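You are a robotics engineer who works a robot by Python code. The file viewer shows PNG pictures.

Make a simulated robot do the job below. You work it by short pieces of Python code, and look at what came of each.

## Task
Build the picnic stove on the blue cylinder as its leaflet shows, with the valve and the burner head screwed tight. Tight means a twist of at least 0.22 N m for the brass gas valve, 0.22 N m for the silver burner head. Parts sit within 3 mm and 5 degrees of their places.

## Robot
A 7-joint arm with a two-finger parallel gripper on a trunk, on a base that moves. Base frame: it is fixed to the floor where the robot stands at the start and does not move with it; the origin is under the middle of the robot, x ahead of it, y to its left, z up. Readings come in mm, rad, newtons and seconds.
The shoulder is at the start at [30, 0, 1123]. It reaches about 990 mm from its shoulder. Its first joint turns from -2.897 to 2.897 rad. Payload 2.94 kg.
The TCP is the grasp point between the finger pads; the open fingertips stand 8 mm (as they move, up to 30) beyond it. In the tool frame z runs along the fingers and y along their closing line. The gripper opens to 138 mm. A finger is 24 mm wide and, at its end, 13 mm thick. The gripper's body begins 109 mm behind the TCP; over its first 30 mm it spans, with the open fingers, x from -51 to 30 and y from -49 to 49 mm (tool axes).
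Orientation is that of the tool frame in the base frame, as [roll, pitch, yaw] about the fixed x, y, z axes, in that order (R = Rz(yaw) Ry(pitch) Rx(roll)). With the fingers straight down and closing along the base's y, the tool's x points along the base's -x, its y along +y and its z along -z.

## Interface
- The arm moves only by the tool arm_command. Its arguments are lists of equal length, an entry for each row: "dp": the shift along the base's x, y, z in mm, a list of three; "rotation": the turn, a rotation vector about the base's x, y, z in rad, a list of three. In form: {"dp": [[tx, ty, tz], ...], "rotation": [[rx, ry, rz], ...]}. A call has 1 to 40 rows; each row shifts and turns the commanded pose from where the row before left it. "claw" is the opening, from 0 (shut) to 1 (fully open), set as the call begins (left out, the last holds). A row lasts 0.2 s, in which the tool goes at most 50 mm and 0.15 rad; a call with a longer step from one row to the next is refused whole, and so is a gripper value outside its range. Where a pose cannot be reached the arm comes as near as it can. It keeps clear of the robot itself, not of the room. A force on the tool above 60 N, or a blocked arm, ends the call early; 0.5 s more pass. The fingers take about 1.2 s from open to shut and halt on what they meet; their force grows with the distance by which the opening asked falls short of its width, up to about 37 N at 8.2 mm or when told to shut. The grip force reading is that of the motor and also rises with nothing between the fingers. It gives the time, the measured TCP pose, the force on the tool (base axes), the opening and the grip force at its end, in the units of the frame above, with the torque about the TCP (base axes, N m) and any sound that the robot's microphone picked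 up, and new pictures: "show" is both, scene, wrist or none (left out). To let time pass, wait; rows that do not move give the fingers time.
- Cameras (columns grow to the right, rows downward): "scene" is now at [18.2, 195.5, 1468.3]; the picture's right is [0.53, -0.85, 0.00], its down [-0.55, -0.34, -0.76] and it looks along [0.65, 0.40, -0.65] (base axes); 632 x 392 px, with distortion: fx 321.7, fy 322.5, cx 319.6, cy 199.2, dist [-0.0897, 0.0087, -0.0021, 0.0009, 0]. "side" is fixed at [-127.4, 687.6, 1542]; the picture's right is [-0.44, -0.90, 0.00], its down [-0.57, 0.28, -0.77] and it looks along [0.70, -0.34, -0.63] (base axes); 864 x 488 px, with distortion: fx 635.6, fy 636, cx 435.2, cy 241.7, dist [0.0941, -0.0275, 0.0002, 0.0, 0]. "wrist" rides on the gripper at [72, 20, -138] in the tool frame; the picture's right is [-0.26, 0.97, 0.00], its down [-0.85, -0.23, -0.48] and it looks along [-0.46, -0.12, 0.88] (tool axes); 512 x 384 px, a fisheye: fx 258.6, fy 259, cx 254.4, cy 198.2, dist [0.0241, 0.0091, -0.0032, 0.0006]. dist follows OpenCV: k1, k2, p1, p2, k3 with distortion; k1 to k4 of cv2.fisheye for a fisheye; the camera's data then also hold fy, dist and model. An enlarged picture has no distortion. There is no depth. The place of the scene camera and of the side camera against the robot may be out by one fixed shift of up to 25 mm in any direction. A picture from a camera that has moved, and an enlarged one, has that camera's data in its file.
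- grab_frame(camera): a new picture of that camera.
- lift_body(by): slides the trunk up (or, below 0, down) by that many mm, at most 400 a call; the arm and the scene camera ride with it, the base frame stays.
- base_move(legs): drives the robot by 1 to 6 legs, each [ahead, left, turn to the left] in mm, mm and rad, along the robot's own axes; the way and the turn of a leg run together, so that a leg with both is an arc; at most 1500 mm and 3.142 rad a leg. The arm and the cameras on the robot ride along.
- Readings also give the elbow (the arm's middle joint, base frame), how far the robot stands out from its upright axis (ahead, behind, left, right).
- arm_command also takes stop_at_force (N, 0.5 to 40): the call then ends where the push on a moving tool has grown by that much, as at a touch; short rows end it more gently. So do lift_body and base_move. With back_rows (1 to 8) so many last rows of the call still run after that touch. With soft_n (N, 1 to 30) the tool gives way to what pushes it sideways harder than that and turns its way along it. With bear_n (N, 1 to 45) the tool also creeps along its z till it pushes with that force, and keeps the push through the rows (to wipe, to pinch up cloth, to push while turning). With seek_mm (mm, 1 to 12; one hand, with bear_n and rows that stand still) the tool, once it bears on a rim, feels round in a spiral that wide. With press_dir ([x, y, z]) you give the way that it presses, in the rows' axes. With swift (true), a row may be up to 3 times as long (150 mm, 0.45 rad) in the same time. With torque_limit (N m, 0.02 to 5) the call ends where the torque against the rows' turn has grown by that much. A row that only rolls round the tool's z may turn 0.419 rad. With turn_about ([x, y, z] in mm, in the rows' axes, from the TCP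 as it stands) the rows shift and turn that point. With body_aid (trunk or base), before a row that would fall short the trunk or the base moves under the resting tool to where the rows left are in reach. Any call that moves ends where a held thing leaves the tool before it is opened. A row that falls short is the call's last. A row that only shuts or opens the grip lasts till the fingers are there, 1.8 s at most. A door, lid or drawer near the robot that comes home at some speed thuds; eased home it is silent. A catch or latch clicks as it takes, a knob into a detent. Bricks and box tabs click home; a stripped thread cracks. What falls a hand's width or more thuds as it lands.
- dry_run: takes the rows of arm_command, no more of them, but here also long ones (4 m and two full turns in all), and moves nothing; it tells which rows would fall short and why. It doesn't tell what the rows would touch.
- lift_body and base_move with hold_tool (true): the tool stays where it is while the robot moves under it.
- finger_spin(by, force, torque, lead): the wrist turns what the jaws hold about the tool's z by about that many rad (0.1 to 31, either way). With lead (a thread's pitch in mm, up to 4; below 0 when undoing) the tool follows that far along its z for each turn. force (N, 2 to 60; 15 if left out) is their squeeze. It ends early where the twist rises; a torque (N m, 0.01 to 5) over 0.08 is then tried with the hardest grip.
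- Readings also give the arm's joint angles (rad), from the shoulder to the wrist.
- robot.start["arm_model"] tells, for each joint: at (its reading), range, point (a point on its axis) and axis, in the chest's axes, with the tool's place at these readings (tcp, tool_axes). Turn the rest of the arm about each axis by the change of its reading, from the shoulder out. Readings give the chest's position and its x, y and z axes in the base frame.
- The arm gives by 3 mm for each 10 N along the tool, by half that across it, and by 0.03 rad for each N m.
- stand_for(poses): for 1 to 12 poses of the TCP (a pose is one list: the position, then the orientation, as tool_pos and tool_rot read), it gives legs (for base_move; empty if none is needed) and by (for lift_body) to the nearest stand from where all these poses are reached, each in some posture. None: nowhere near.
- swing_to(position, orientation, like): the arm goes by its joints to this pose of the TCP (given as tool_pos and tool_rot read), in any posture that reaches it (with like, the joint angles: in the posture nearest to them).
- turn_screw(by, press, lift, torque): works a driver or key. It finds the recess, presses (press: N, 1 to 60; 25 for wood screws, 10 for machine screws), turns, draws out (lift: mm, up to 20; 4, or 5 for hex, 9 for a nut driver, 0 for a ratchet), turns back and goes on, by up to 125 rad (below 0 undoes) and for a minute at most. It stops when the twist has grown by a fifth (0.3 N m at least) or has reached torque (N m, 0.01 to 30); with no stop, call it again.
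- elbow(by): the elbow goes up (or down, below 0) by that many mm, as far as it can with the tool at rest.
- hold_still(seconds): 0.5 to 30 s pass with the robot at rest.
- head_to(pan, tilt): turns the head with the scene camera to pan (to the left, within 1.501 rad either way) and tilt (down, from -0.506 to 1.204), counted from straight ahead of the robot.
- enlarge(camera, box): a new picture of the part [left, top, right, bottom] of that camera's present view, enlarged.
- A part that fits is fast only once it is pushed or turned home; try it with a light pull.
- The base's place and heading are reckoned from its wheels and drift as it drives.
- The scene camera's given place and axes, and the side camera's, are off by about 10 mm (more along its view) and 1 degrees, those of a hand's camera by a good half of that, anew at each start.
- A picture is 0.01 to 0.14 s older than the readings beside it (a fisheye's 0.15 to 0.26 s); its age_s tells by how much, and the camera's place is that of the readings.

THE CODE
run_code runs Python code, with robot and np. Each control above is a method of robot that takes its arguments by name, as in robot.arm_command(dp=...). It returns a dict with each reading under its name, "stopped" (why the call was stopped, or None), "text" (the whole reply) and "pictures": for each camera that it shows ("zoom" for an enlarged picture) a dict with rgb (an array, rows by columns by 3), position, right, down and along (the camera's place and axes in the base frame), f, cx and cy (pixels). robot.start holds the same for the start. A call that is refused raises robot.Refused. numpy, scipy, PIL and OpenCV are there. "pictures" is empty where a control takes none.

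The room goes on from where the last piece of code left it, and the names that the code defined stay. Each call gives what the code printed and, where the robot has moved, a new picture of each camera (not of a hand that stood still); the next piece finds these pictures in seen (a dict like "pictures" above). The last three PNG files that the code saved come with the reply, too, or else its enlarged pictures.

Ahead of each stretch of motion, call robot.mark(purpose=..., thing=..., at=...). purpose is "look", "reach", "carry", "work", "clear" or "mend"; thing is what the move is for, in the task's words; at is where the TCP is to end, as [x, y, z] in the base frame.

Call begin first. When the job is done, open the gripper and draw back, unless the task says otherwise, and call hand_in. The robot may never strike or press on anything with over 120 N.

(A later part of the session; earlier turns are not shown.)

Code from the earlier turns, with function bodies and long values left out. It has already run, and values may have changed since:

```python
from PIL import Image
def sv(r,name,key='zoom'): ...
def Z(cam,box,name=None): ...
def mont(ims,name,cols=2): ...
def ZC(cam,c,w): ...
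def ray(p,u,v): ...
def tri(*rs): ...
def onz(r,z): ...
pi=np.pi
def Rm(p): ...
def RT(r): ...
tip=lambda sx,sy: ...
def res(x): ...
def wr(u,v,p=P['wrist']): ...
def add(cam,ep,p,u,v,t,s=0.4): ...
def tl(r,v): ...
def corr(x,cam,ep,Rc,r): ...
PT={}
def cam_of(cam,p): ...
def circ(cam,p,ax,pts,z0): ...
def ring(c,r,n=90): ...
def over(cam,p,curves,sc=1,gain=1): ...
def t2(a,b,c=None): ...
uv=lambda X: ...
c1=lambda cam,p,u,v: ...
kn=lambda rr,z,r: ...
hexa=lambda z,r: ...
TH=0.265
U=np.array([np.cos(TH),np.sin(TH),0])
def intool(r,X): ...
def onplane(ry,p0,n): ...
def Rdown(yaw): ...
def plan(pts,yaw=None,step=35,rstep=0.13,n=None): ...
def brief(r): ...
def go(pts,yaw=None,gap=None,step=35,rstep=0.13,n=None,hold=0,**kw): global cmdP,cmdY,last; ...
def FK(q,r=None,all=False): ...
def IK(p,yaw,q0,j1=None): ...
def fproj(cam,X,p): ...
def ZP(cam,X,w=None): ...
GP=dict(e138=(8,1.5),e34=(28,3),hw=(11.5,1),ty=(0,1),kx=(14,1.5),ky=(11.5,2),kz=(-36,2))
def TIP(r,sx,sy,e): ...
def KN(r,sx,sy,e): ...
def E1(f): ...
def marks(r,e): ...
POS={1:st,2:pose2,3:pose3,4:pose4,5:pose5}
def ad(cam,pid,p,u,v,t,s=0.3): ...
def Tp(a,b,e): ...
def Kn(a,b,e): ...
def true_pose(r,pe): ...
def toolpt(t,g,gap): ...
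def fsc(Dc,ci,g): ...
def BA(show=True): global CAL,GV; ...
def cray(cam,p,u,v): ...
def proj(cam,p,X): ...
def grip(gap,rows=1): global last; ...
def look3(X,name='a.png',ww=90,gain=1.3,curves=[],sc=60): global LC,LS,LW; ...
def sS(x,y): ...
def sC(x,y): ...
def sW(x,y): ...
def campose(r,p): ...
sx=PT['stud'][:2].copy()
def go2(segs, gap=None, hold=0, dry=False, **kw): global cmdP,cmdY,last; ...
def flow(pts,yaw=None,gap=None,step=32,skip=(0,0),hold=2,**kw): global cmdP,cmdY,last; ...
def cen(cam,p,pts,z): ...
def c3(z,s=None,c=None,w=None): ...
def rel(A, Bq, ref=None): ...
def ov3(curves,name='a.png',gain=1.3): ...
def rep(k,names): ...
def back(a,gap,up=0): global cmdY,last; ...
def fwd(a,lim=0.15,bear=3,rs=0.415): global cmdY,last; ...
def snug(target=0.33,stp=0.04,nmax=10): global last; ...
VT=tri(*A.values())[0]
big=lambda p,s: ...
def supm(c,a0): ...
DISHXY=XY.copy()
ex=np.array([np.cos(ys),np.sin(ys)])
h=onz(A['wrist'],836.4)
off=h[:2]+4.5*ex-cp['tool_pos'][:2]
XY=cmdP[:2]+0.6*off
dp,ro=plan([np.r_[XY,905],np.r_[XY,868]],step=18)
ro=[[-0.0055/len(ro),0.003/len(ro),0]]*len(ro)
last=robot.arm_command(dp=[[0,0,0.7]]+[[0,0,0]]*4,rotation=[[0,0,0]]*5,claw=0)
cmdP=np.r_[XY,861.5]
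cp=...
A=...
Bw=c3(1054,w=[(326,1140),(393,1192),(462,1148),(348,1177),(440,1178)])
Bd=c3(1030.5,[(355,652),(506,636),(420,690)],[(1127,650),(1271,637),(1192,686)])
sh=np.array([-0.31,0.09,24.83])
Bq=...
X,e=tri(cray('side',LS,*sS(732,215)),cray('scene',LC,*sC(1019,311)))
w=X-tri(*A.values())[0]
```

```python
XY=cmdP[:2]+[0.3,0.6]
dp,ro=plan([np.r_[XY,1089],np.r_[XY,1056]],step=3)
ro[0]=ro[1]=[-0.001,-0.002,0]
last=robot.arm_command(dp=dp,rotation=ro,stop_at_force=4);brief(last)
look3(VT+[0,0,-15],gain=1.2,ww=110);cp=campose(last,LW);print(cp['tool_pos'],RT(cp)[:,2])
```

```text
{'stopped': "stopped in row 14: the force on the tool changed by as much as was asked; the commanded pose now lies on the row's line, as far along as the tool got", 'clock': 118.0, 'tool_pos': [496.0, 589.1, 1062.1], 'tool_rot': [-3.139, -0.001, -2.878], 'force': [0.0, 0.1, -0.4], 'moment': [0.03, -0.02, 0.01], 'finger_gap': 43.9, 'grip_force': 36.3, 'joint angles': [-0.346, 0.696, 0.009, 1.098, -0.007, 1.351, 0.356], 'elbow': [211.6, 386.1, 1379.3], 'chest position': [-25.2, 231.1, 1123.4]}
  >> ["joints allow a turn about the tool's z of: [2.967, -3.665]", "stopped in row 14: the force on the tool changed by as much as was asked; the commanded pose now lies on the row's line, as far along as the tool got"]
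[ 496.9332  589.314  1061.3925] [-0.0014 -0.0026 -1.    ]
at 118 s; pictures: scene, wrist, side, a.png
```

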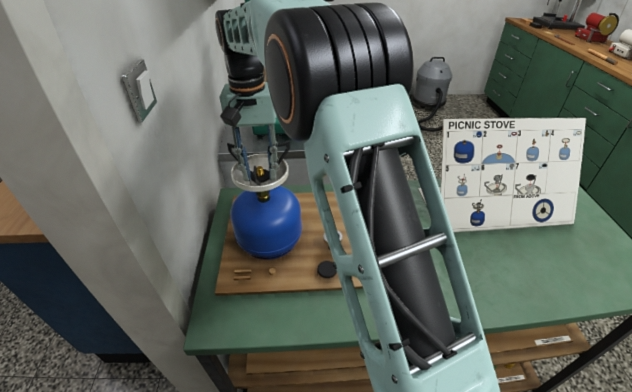

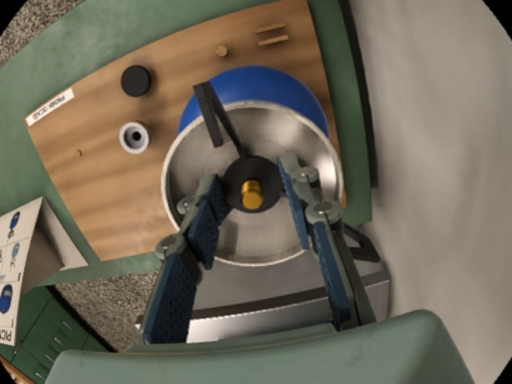

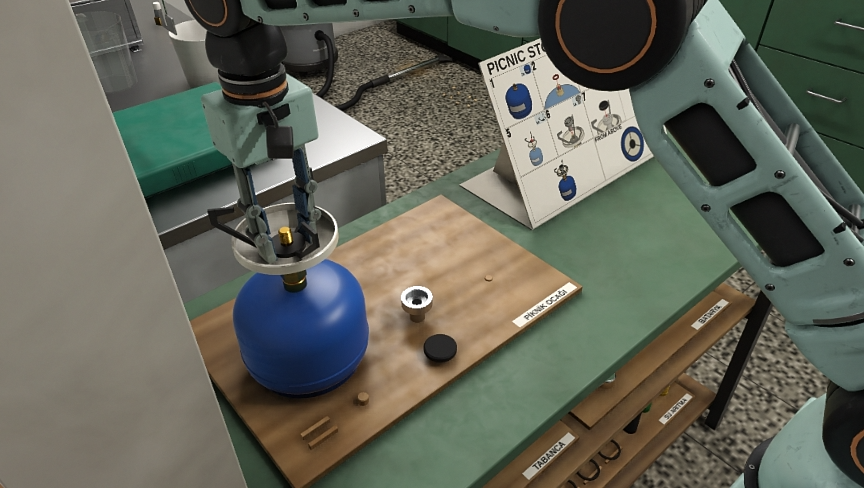

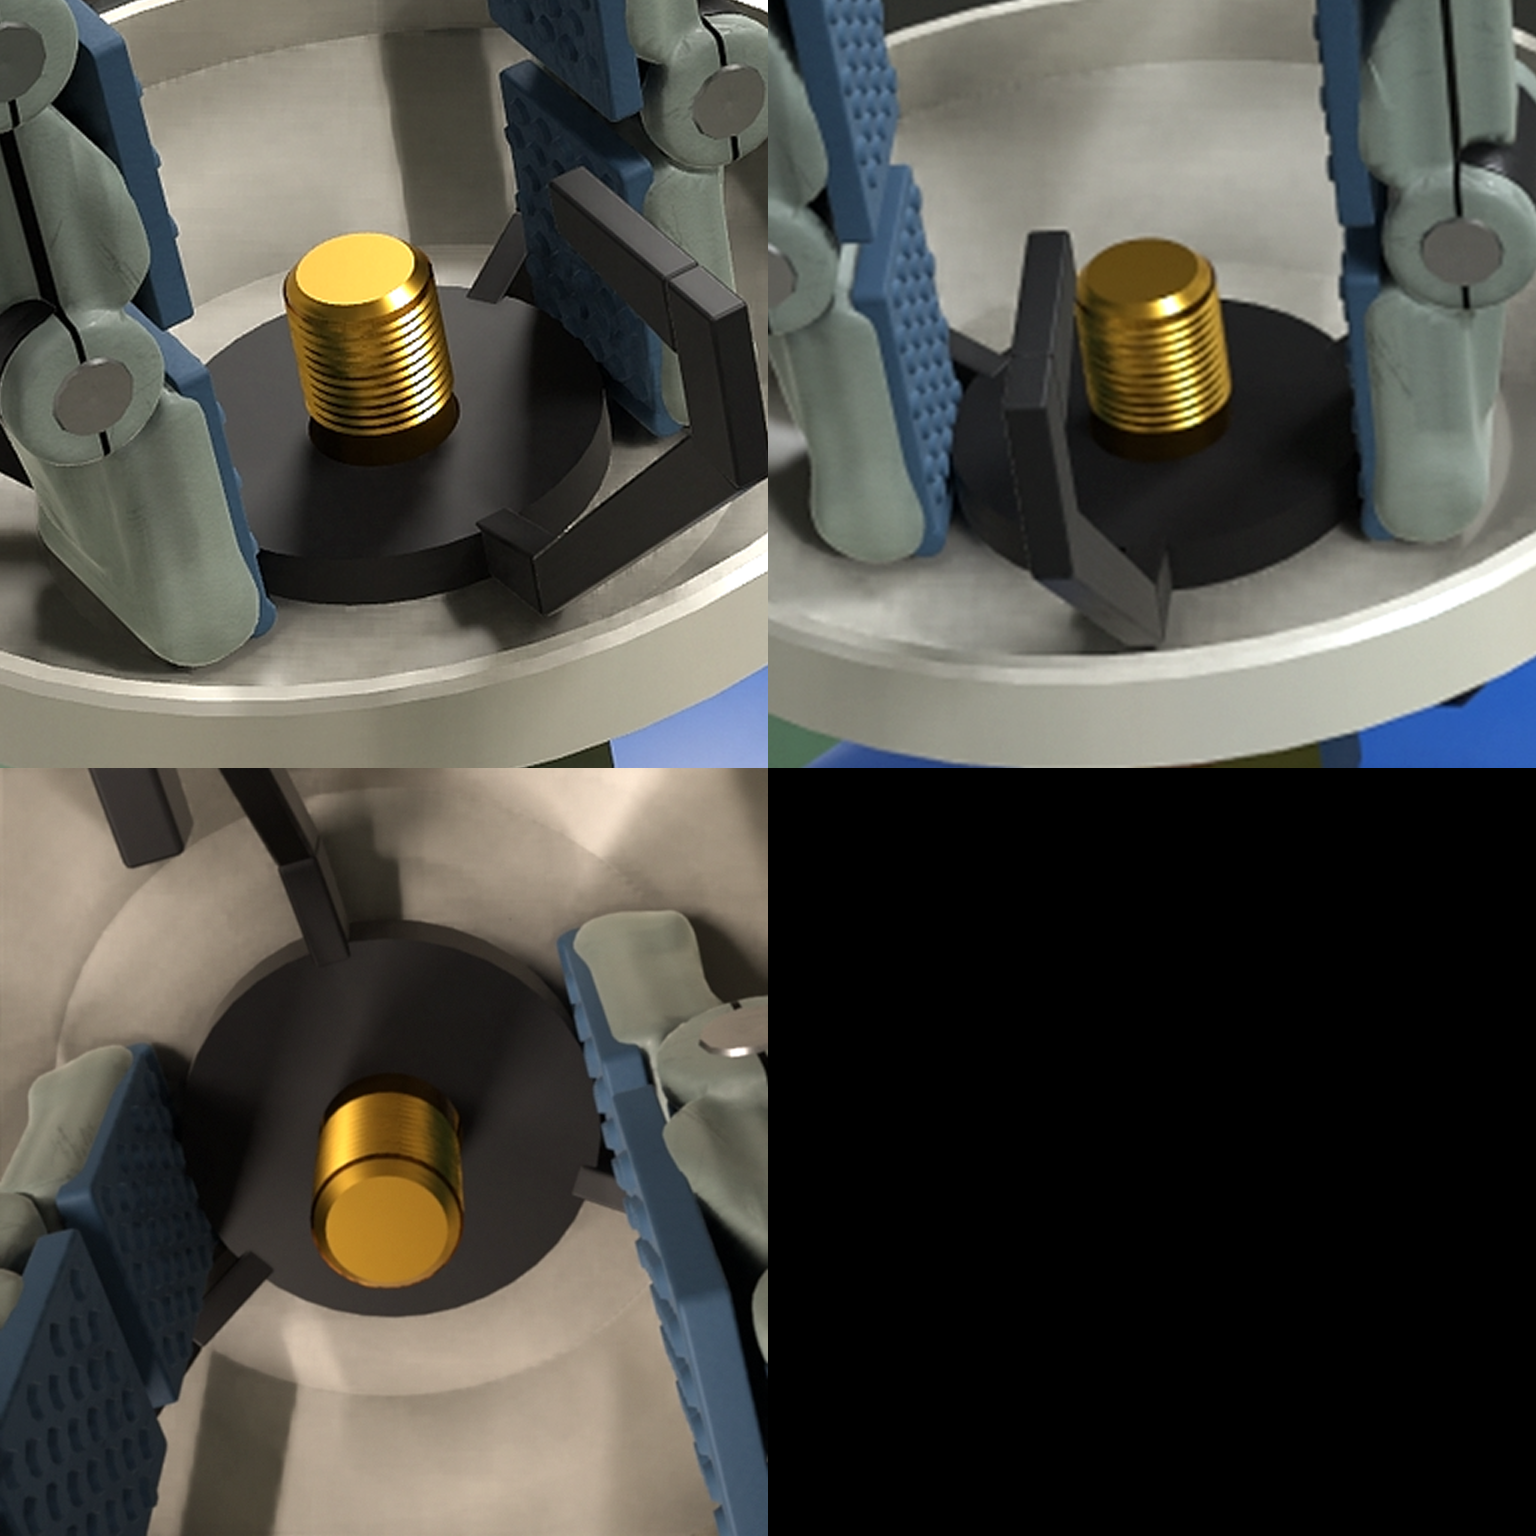

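```python
robot.mark(purpose='clear',thing='black pan support',at=[*XY,1145])
last=robot.arm_command(dp=[[0,0,1],[0,0,0],[0,0,0]],rotation=[[0,0,0]]*3,claw=49/138.2);brief(last);cmdP=np.r_[XY,1062.3]
go([np.r_[XY,1080]],step=10)
bx=PT['burn'][:2]-[1.1,0.0]
robot.mark(purpose='reach',thing='silver burner head',at=[*bx,895])
flow([np.r_[XY,1158],np.r_[bx,1150],np.r_[bx,912]],gap=56,hold=3,step=34)
look3(PT['burn'],gain=1.0,ww=110,curves=[ring(PT['burn'],16.3)]);cp=campose(last,LW);print(cp['tool_pos'],RT(cp)[:,2])
Sx=Z('side',[190,185,370,287]);Image.fromarray(over('side',Sx,supm(np.array([500.9,589.7,1035.6]),TH+pi),2)).save('b.png')
```

```text
{'stopped': None, 'clock': 119.0, 'tool_pos': [496.5, 588.9, 1063.0], 'tool_rot': [-3.139, -0.003, -2.878], 'force': [-0.9, 0.3, 0.1], 'moment': [0.02, 0.01, 0.04], 'finger_gap': 49.0, 'grip_force': 0.0, 'joint angles': [-0.346, 0.695, 0.009, 1.096, -0.007, 1.354, 0.356], 'elbow': [211.6, 386.1, 1379.3], 'chest position': [-25.2, 231.1, 1123.4]}
  >> ['mean force: [0.08, -0.32, 0.12]', "joints allow a turn about the tool's z of: [2.967, -3.665]"]
{'stopped': None, 'clock': 119.8, 'tool_pos': [496.0, 589.4, 1080.8], 'tool_rot': [-3.139, -0.001, -2.878], 'force': [0.6, 0.6, 0.6], 'moment': [-0.01, -0.01, 0.0], 'finger_gap': 49.0, 'grip_force': 0.0, 'joint angles': [-0.346, 0.688, 0.009, 1.059, -0.007, 1.398, 0.356], 'elbow': [212.0, 385.7, 1381.9], 'chest position': [-25.2, 231.1, 1123.4]}
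  >> ["joints allow a turn about the tool's z of: [2.967, -3.665]"]
{'stopped': None, 'clock': 123.5, 'tool_pos': [501.6, 421.9, 911.9], 'tool_rot': [-3.139, -0.001, -2.878], 'force': [0.4, 0.9, 0.9], 'moment': [-0.06, 0.02, 0.02], 'finger_gap': 55.7, 'grip_force': 0.0, 'joint angles': [-0.105, 0.651, -0.024, 1.639, 0.017, 0.853, 0.077], 'elbow': [231.8, 323.7, 1391.4], 'chest position': [-25.2, 231.1, 1123.4]}
  >> ['mean force: [0.01, -0.16, -0.49]', "joints allow a turn about the tool's z of: [3.665, -3.84]"]
[501.6781 421.9223 911.763 ] [-0.0018 -0.0038 -1.    ]
at 124 s; pictures: scene, wrist, side, a.png, b.png
```

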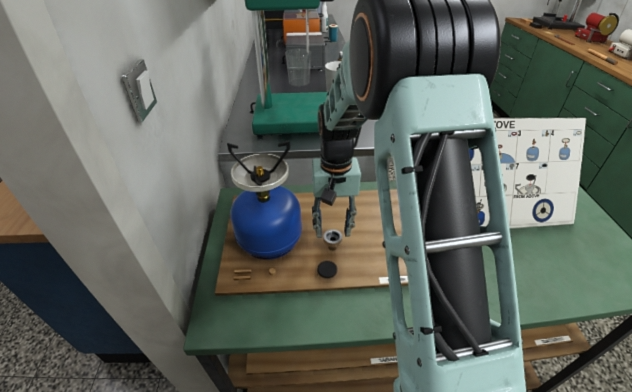

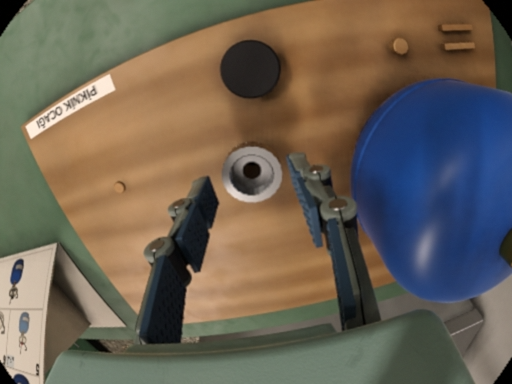

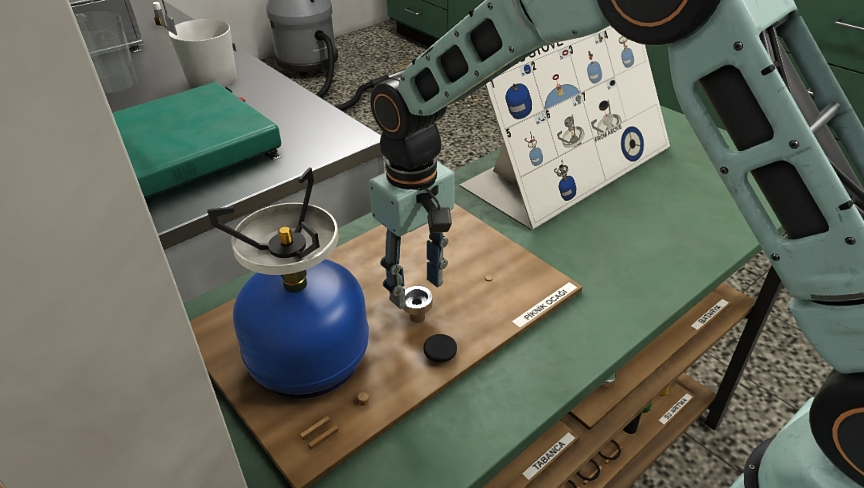

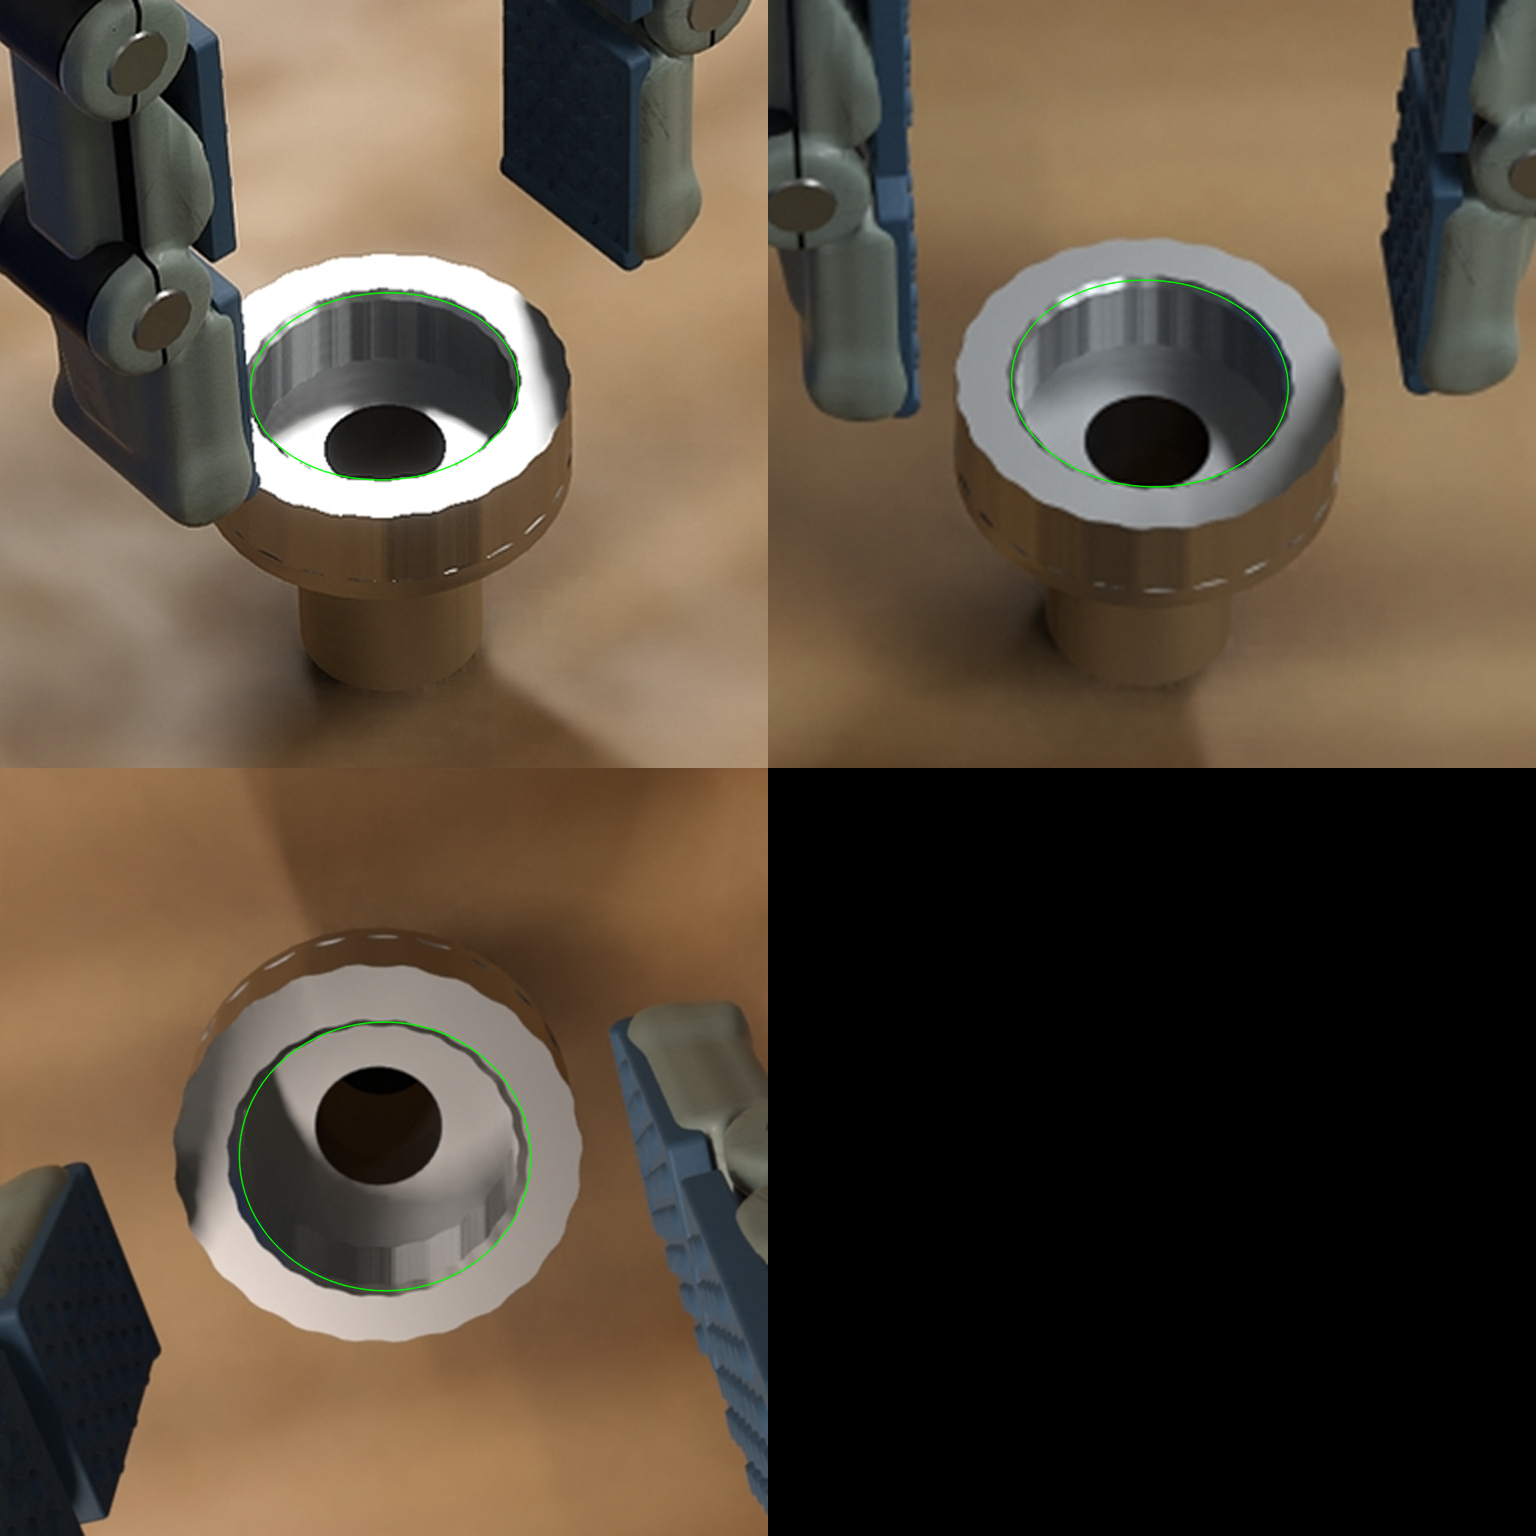

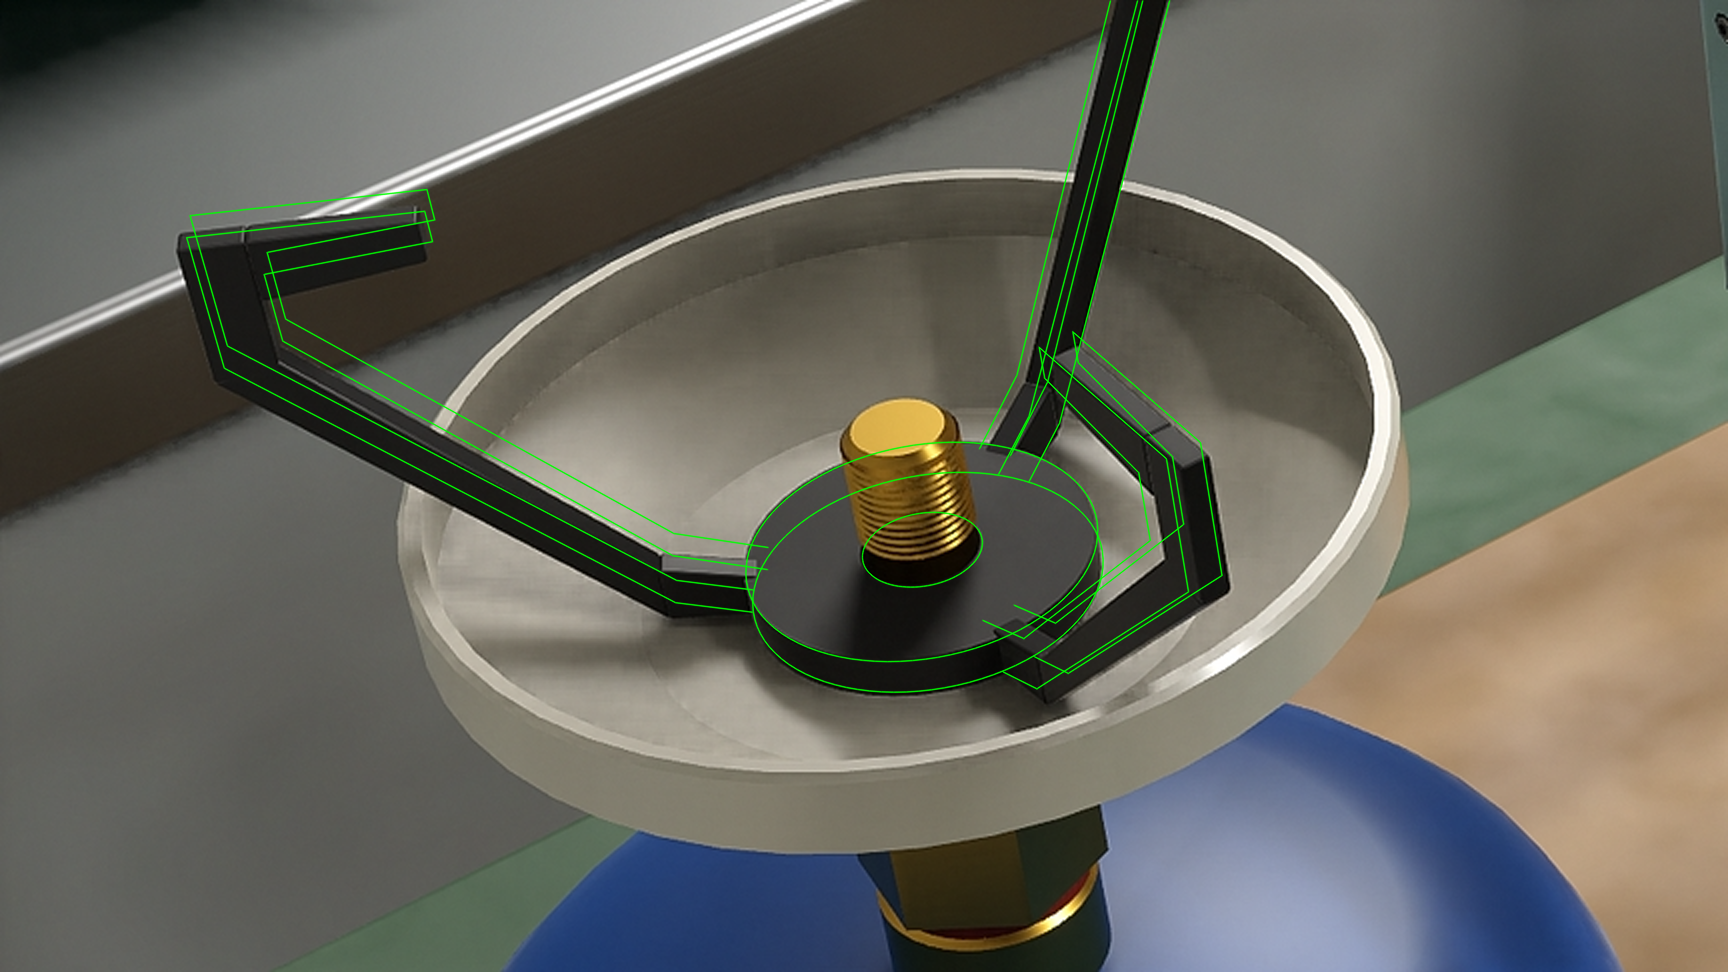

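```python
POS[10]=cp;POS.pop(9,None);GP['e56']=(28,1)
A=c3(872.6,[(572,380),(385,254),(388,517),(258,287),(270,487),(520,472)],[(955,380),(1345,382),(1148,238),(1152,528)],[(173,1148),(583,1150),(378,964),(380,1342)])
for cam,p in (('side',LS),('scene',LC),('wrist',LW)): ad(cam,10,p,*proj(cam,p,onz(A[cam],872.6))[0],'burn',.2)
ad('side',10,LS,*sS(161,321),Kn(1,1,'e56'));ad('side',10,LS,*sS(629,268),Tp(1,-1,'e56'),.6);ad('side',10,LS,*sS(500,167),Tp(-1,-1,'e56'),.6);ad('scene',10,LC,*sC(801,206),Kn(1,1,'e56'));ad('scene',10,LC,*sC(919,413),Tp(1,1,'e56'),.6);ad('scene',10,LC,*sC(1406,391),Tp(1,-1,'e56'),.6)
ad('wrist',10,LW,*sW(87,1163),Tp(1,-1,'e56'),.5);ad('wrist',10,LW,*sW(161,1351),Tp(-1,-1,'e56'),.5);ad('wrist',10,LW,*sW(610,1024),Tp(1,1,'e56'),.5)
BA(False);rep(10,['burn'])
print(onz(A['wrist'],872.6)-cp['tool_pos'])
Wc=ZP('wrist',PT['cap'],80);Image.fromarray(over('wrist',Wc,[ring(PT['cap'],21.5)],1.5,1.5)).save('a.png')
```

```text
side [502.71 422.3  872.6 ] 22.89
   scene [502.47 422.66 872.6 ] 22.94
   wrist [502.41 421.93 872.6 ] 22.95
(array([502.3, 422.3, 873. ]), [0.1, 0.3, 0.4])
true [501.58 422.76 911.68] cmd [500.96 422.67 912.  ] axis [-0.0021 -0.0056 -1.    ] {'e138': 8.05, 'e34': 29.42, 'hw': 11.93, 'ty': 0.31, 'kx': 13.17, 'ky': 13.55, 'kz': -36.19, 'ky138': 13.22, 'kz138': -36.7, 'k0': 0.0, 'k1': 0.0, 'k2': -0.0, 'e27': 28.98, 'e56': 28.2}
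burn [502.05 422.65 873.17] tool [-0.56 -0.04 38.51] world [  0.47  -0.11 -38.51]
[  0.7336   0.0091 -39.163 ]
at 124 s; pictures: a.png
```

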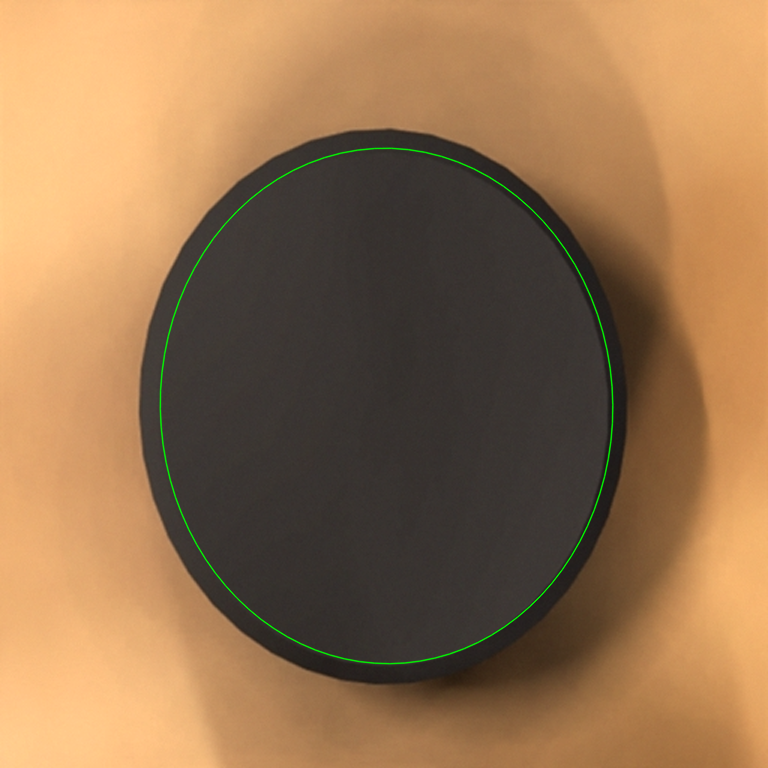

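```python
dp,ro=plan([cmdP+[0.4,0,-16.6]],step=6);ro=[[0.003/len(ro),-0.002/len(ro),0]]*len(ro)
last=robot.arm_command(dp=dp,rotation=ro,stop_at_force=5);brief(last);cmdP=cmdP+[0.4,0,-16.6]
if not last['stopped']:
    grip(0,2)
    if 43<last['finger_gap']<48:
        robot.mark(purpose='carry',thing='silver burner head onto the valve stem',at=[*sx,1106])
        t=DISHXY+[0.3,0.4]
        if flow([np.r_[cmdP[:2],1174],np.r_[t,1172],np.r_[t,1124]],hold=3,step=32):
            look3(VT+[0,0,22],gain=1.0,ww=110);cp=campose(last,LW);print(cp['tool_pos'],RT(cp)[:,2])
```

```text
{'stopped': None, 'clock': 124.8, 'tool_pos': [500.7, 422.4, 897.5], 'tool_rot': [-3.139, 0.005, -2.88], 'force': [-0.1, 0.3, 0.1], 'moment': [0.02, 0.0, 0.01], 'finger_gap': 55.7, 'grip_force': 0.2, 'joint angles': [-0.105, 0.674, -0.024, 1.653, 0.017, 0.81, 0.077], 'elbow': [237.1, 332.8, 1383.7], 'chest position': [-25.4, 231.1, 1123.4]}
  >> ["joints allow a turn about the tool's z of: [3.665, -3.84]"]
{'stopped': None, 'clock': 126.0, 'tool_pos': [500.8, 422.3, 897.4], 'tool_rot': [-3.139, 0.005, -2.88], 'force': [0.3, -0.2, -0.5], 'moment': [0.01, 0.06, 0.01], 'finger_gap': 46.2, 'grip_force': 36.1, 'joint angles': [-0.105, 0.674, -0.024, 1.653, 0.017, 0.808, 0.077], 'elbow': [237.1, 332.8, 1383.7], 'chest position': [-25.2, 231.1, 1123.4]}
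  >> ['mean force: [-0.09, -0.08, 0.06]', "joints allow a turn about the tool's z of: [3.665, -3.84]"]
{'stopped': None, 'clock': 129.8, 'tool_pos': [500.2, 589.6, 1124.6], 'tool_rot': [3.139, 0.004, -2.876], 'force': [0.0, -0.2, -0.3], 'moment': [0.02, 0.04, 0.02], 'finger_gap': 46.2, 'grip_force': 36.7, 'joint angles': [-0.337, 0.693, 0.019, 0.925, -0.012, 1.52, 0.356], 'elbow': [212.6, 383.2, 1376.4], 'chest position': [-25.2, 231.2, 1123.4]}
  >> ['mean force: [-0.11, -0.18, -0.87]', "joints allow a turn about the tool's z of: [2.793, -3.665]"]
[ 501.0903  588.922  1123.3413] [ 0.0019  0.0008 -1.    ]
at 130 s; pictures: scene, wrist, side, a.png
```

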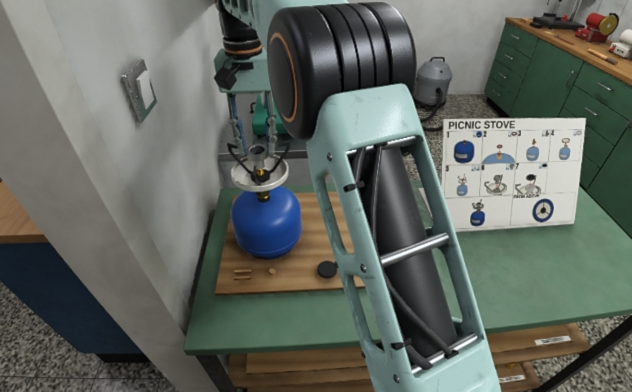

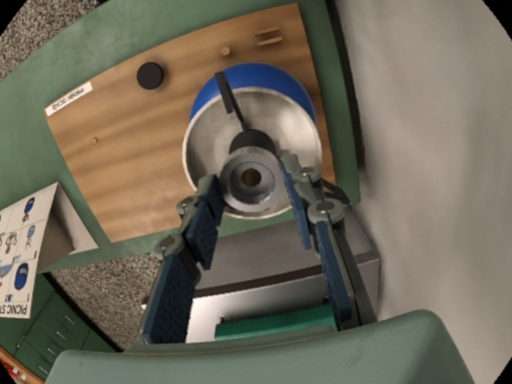

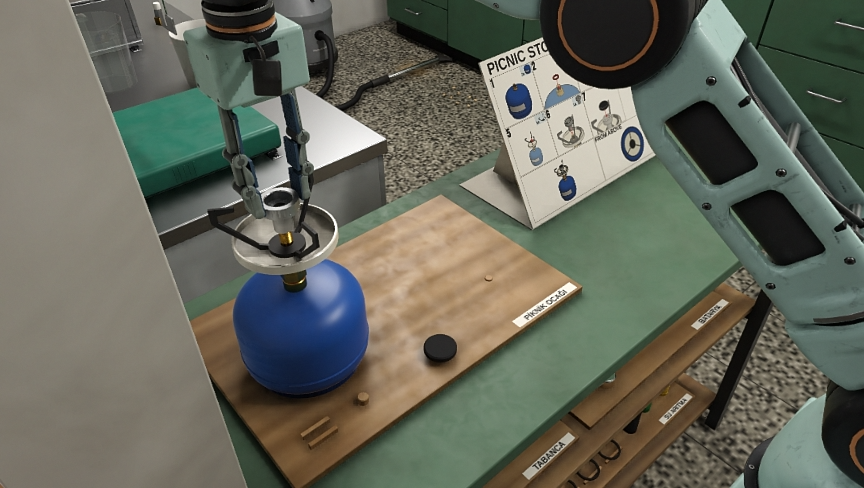

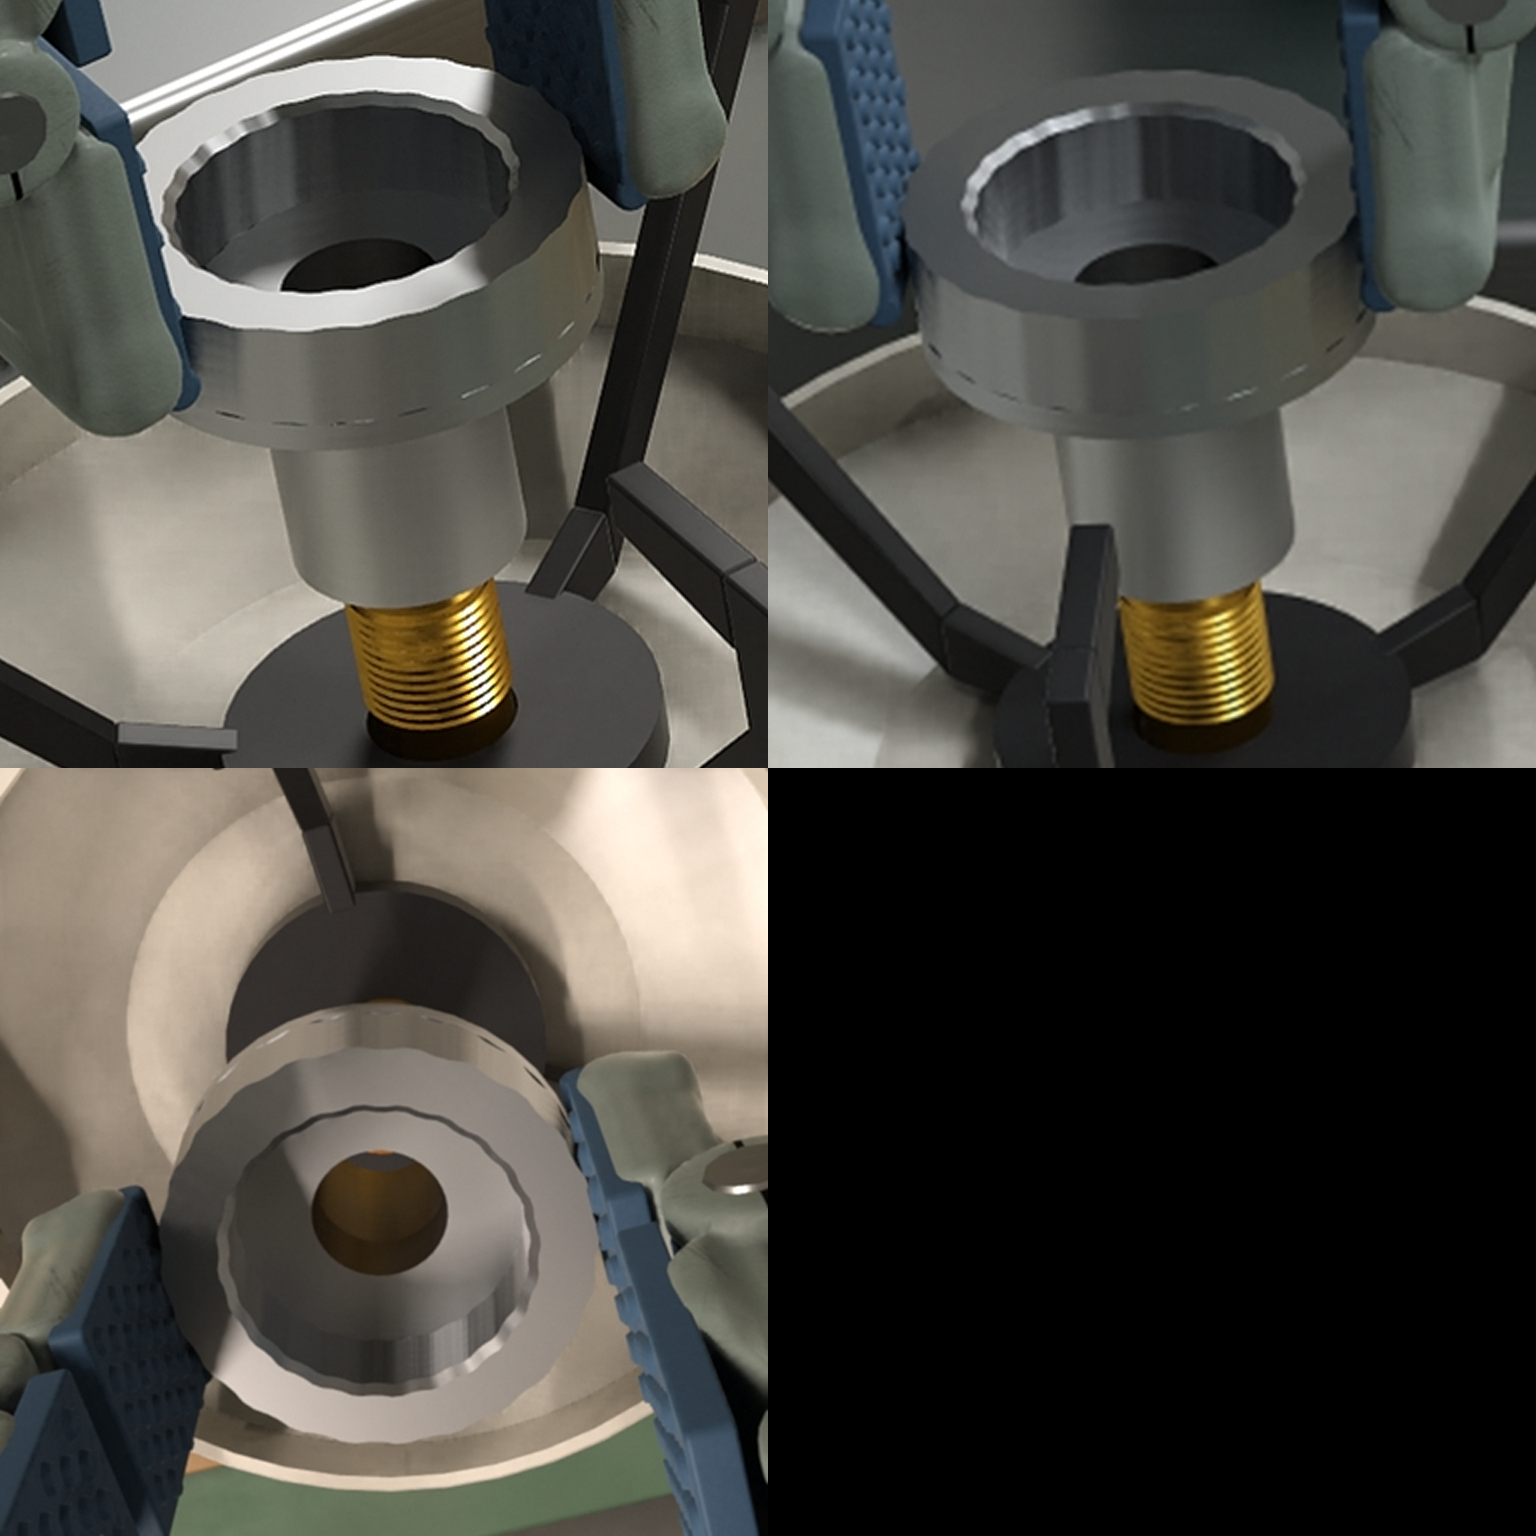

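```python
A=c3(1102,[(162,208),(520,165),(370,91),(310,294)],[(963,203),(1302,180),(1150,102),(1115,284)],[(218,1250),(540,1250),(379,1105),(379,1397)])
Bq=c3(1035.6,[(224,725),(664,700),(490,580),(300,630),(600,603)],[(997,720),(1411,695),(1270,592),(1370,630)],[(226,1040),(546,1040),(386,890),(272,936),(500,936)])
d=rel(A,Bq)
Hh=c3(1035.6,[(366,722),(518,705),(432,761)],[(1133,718),(1279,706),(1196,754)])
X1=tri(*A.values())[0];ax=np.array([500.6,589.7,0])
ov3([ring(X1,16.6),ring(X1-[0,0,41.5],11.5),ring(ax+[0,0,1039.5],7.4),ring(ax+[0,0,1053.9],7.2),ring(ax+[0,0,1035.6],22)],gain=1.1)
```

```text
side [ 498.81  589.61 1102.  ] 16.77
   scene [ 499.23  588.79 1102.  ] 16.57
   wrist [ 500.54  588.94 1102.  ] 16.62
(array([ 500.9,  589.3, 1100.8]), [0.2, 0.3, 0.4])
   side [ 501.36  589.56 1035.6 ] 22.07
   scene [ 501.65  590.51 1035.6 ] 21.71
   wrist [ 500.88  589.38 1035.6 ] 21.93
(array([ 500.4,  589.7, 1036.6]), [0.2, 0.3, 0.3])
rel [ 0.54 -0.41 64.2 ] [0.0, 0.0, 0.1]
   side [ 501.6   589.67 1035.6 ] 7.58
   scene [ 501.9   590.35 1035.6 ] 7.67
(array([ 500.7,  589.8, 1036.5]), [0.1, 0.1])
at 130 s; pictures: a.png
```

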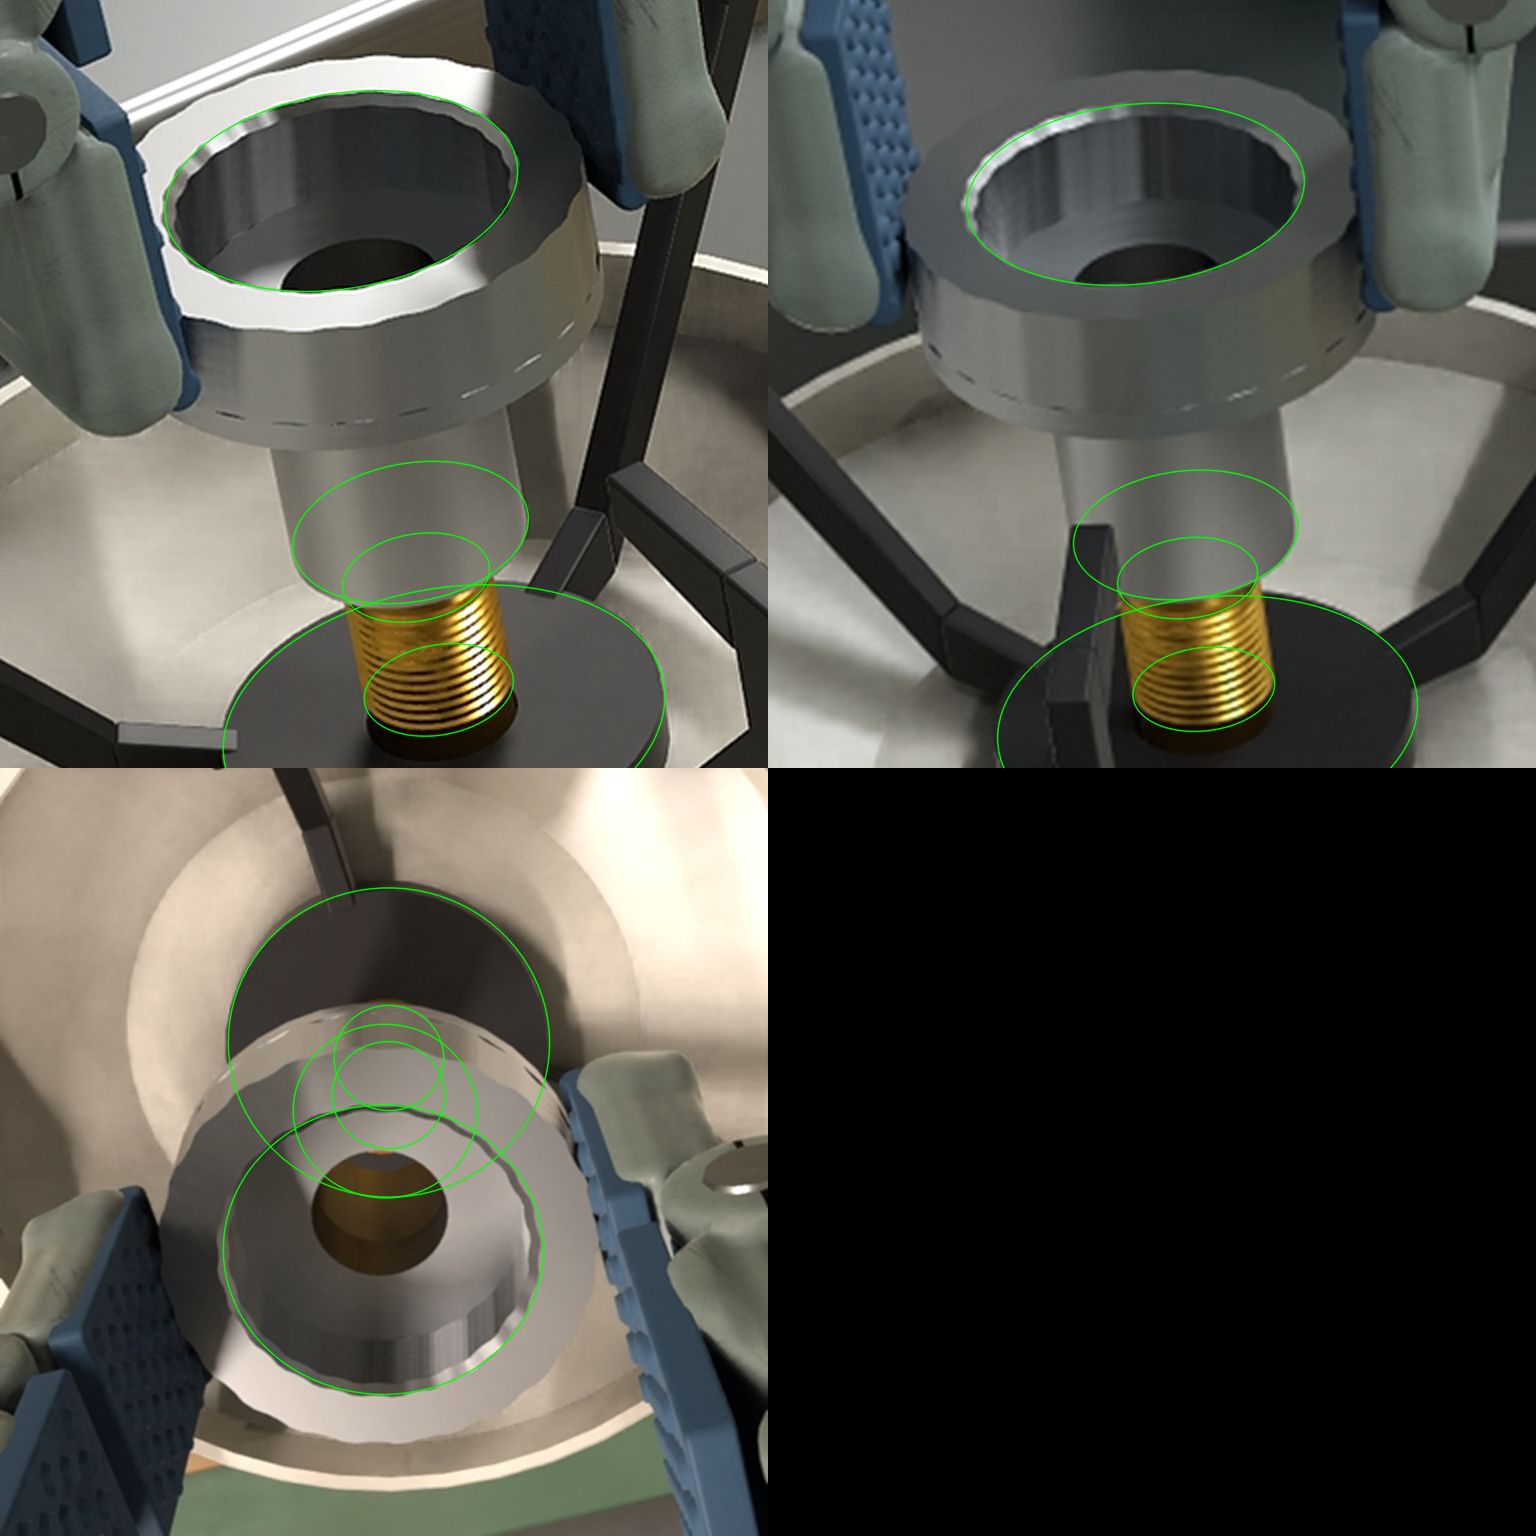

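```python
XY=cmdP[:2]+[-0.45,0.25]
go([np.r_[XY,1121],np.r_[XY,1100]],step=2.2,stop_at_force=5)
look3(VT+[0,0,10],gain=1.1,ww=110);cp=campose(last,LW);print(cp['tool_pos'],RT(cp)[:,2])
```

```text
{'stopped': "stopped in row 11: the force on the tool changed by as much as was asked; the commanded pose now lies on the row's line, as far along as the tool got", 'clock': 132.6, 'tool_pos': [500.1, 589.3, 1107.2], 'tool_rot': [3.141, 0.005, -2.876], 'force': [0.3, 0.0, 0.4], 'moment': [-0.03, -0.07, -0.03], 'finger_gap': 46.2, 'grip_force': 36.4, 'joint angles': [-0.339, 0.691, 0.019, 0.977, -0.014, 1.47, 0.358], 'elbow': [215.3, 383.7, 1378.5], 'chest position': [-25.2, 231.1, 1123.4]}
  >> ["joints allow a turn about the tool's z of: [2.793, -3.665]", "stopped in row 11: the force on the tool changed by as much as was asked; the commanded pose now lies on the row's line, as far along as the tool got"]
[ 500.4934  589.3243 1107.4518] [ 0.0034 -0.0007 -1.    ]
at 133 s; pictures: scene, wrist, side, a.png
```

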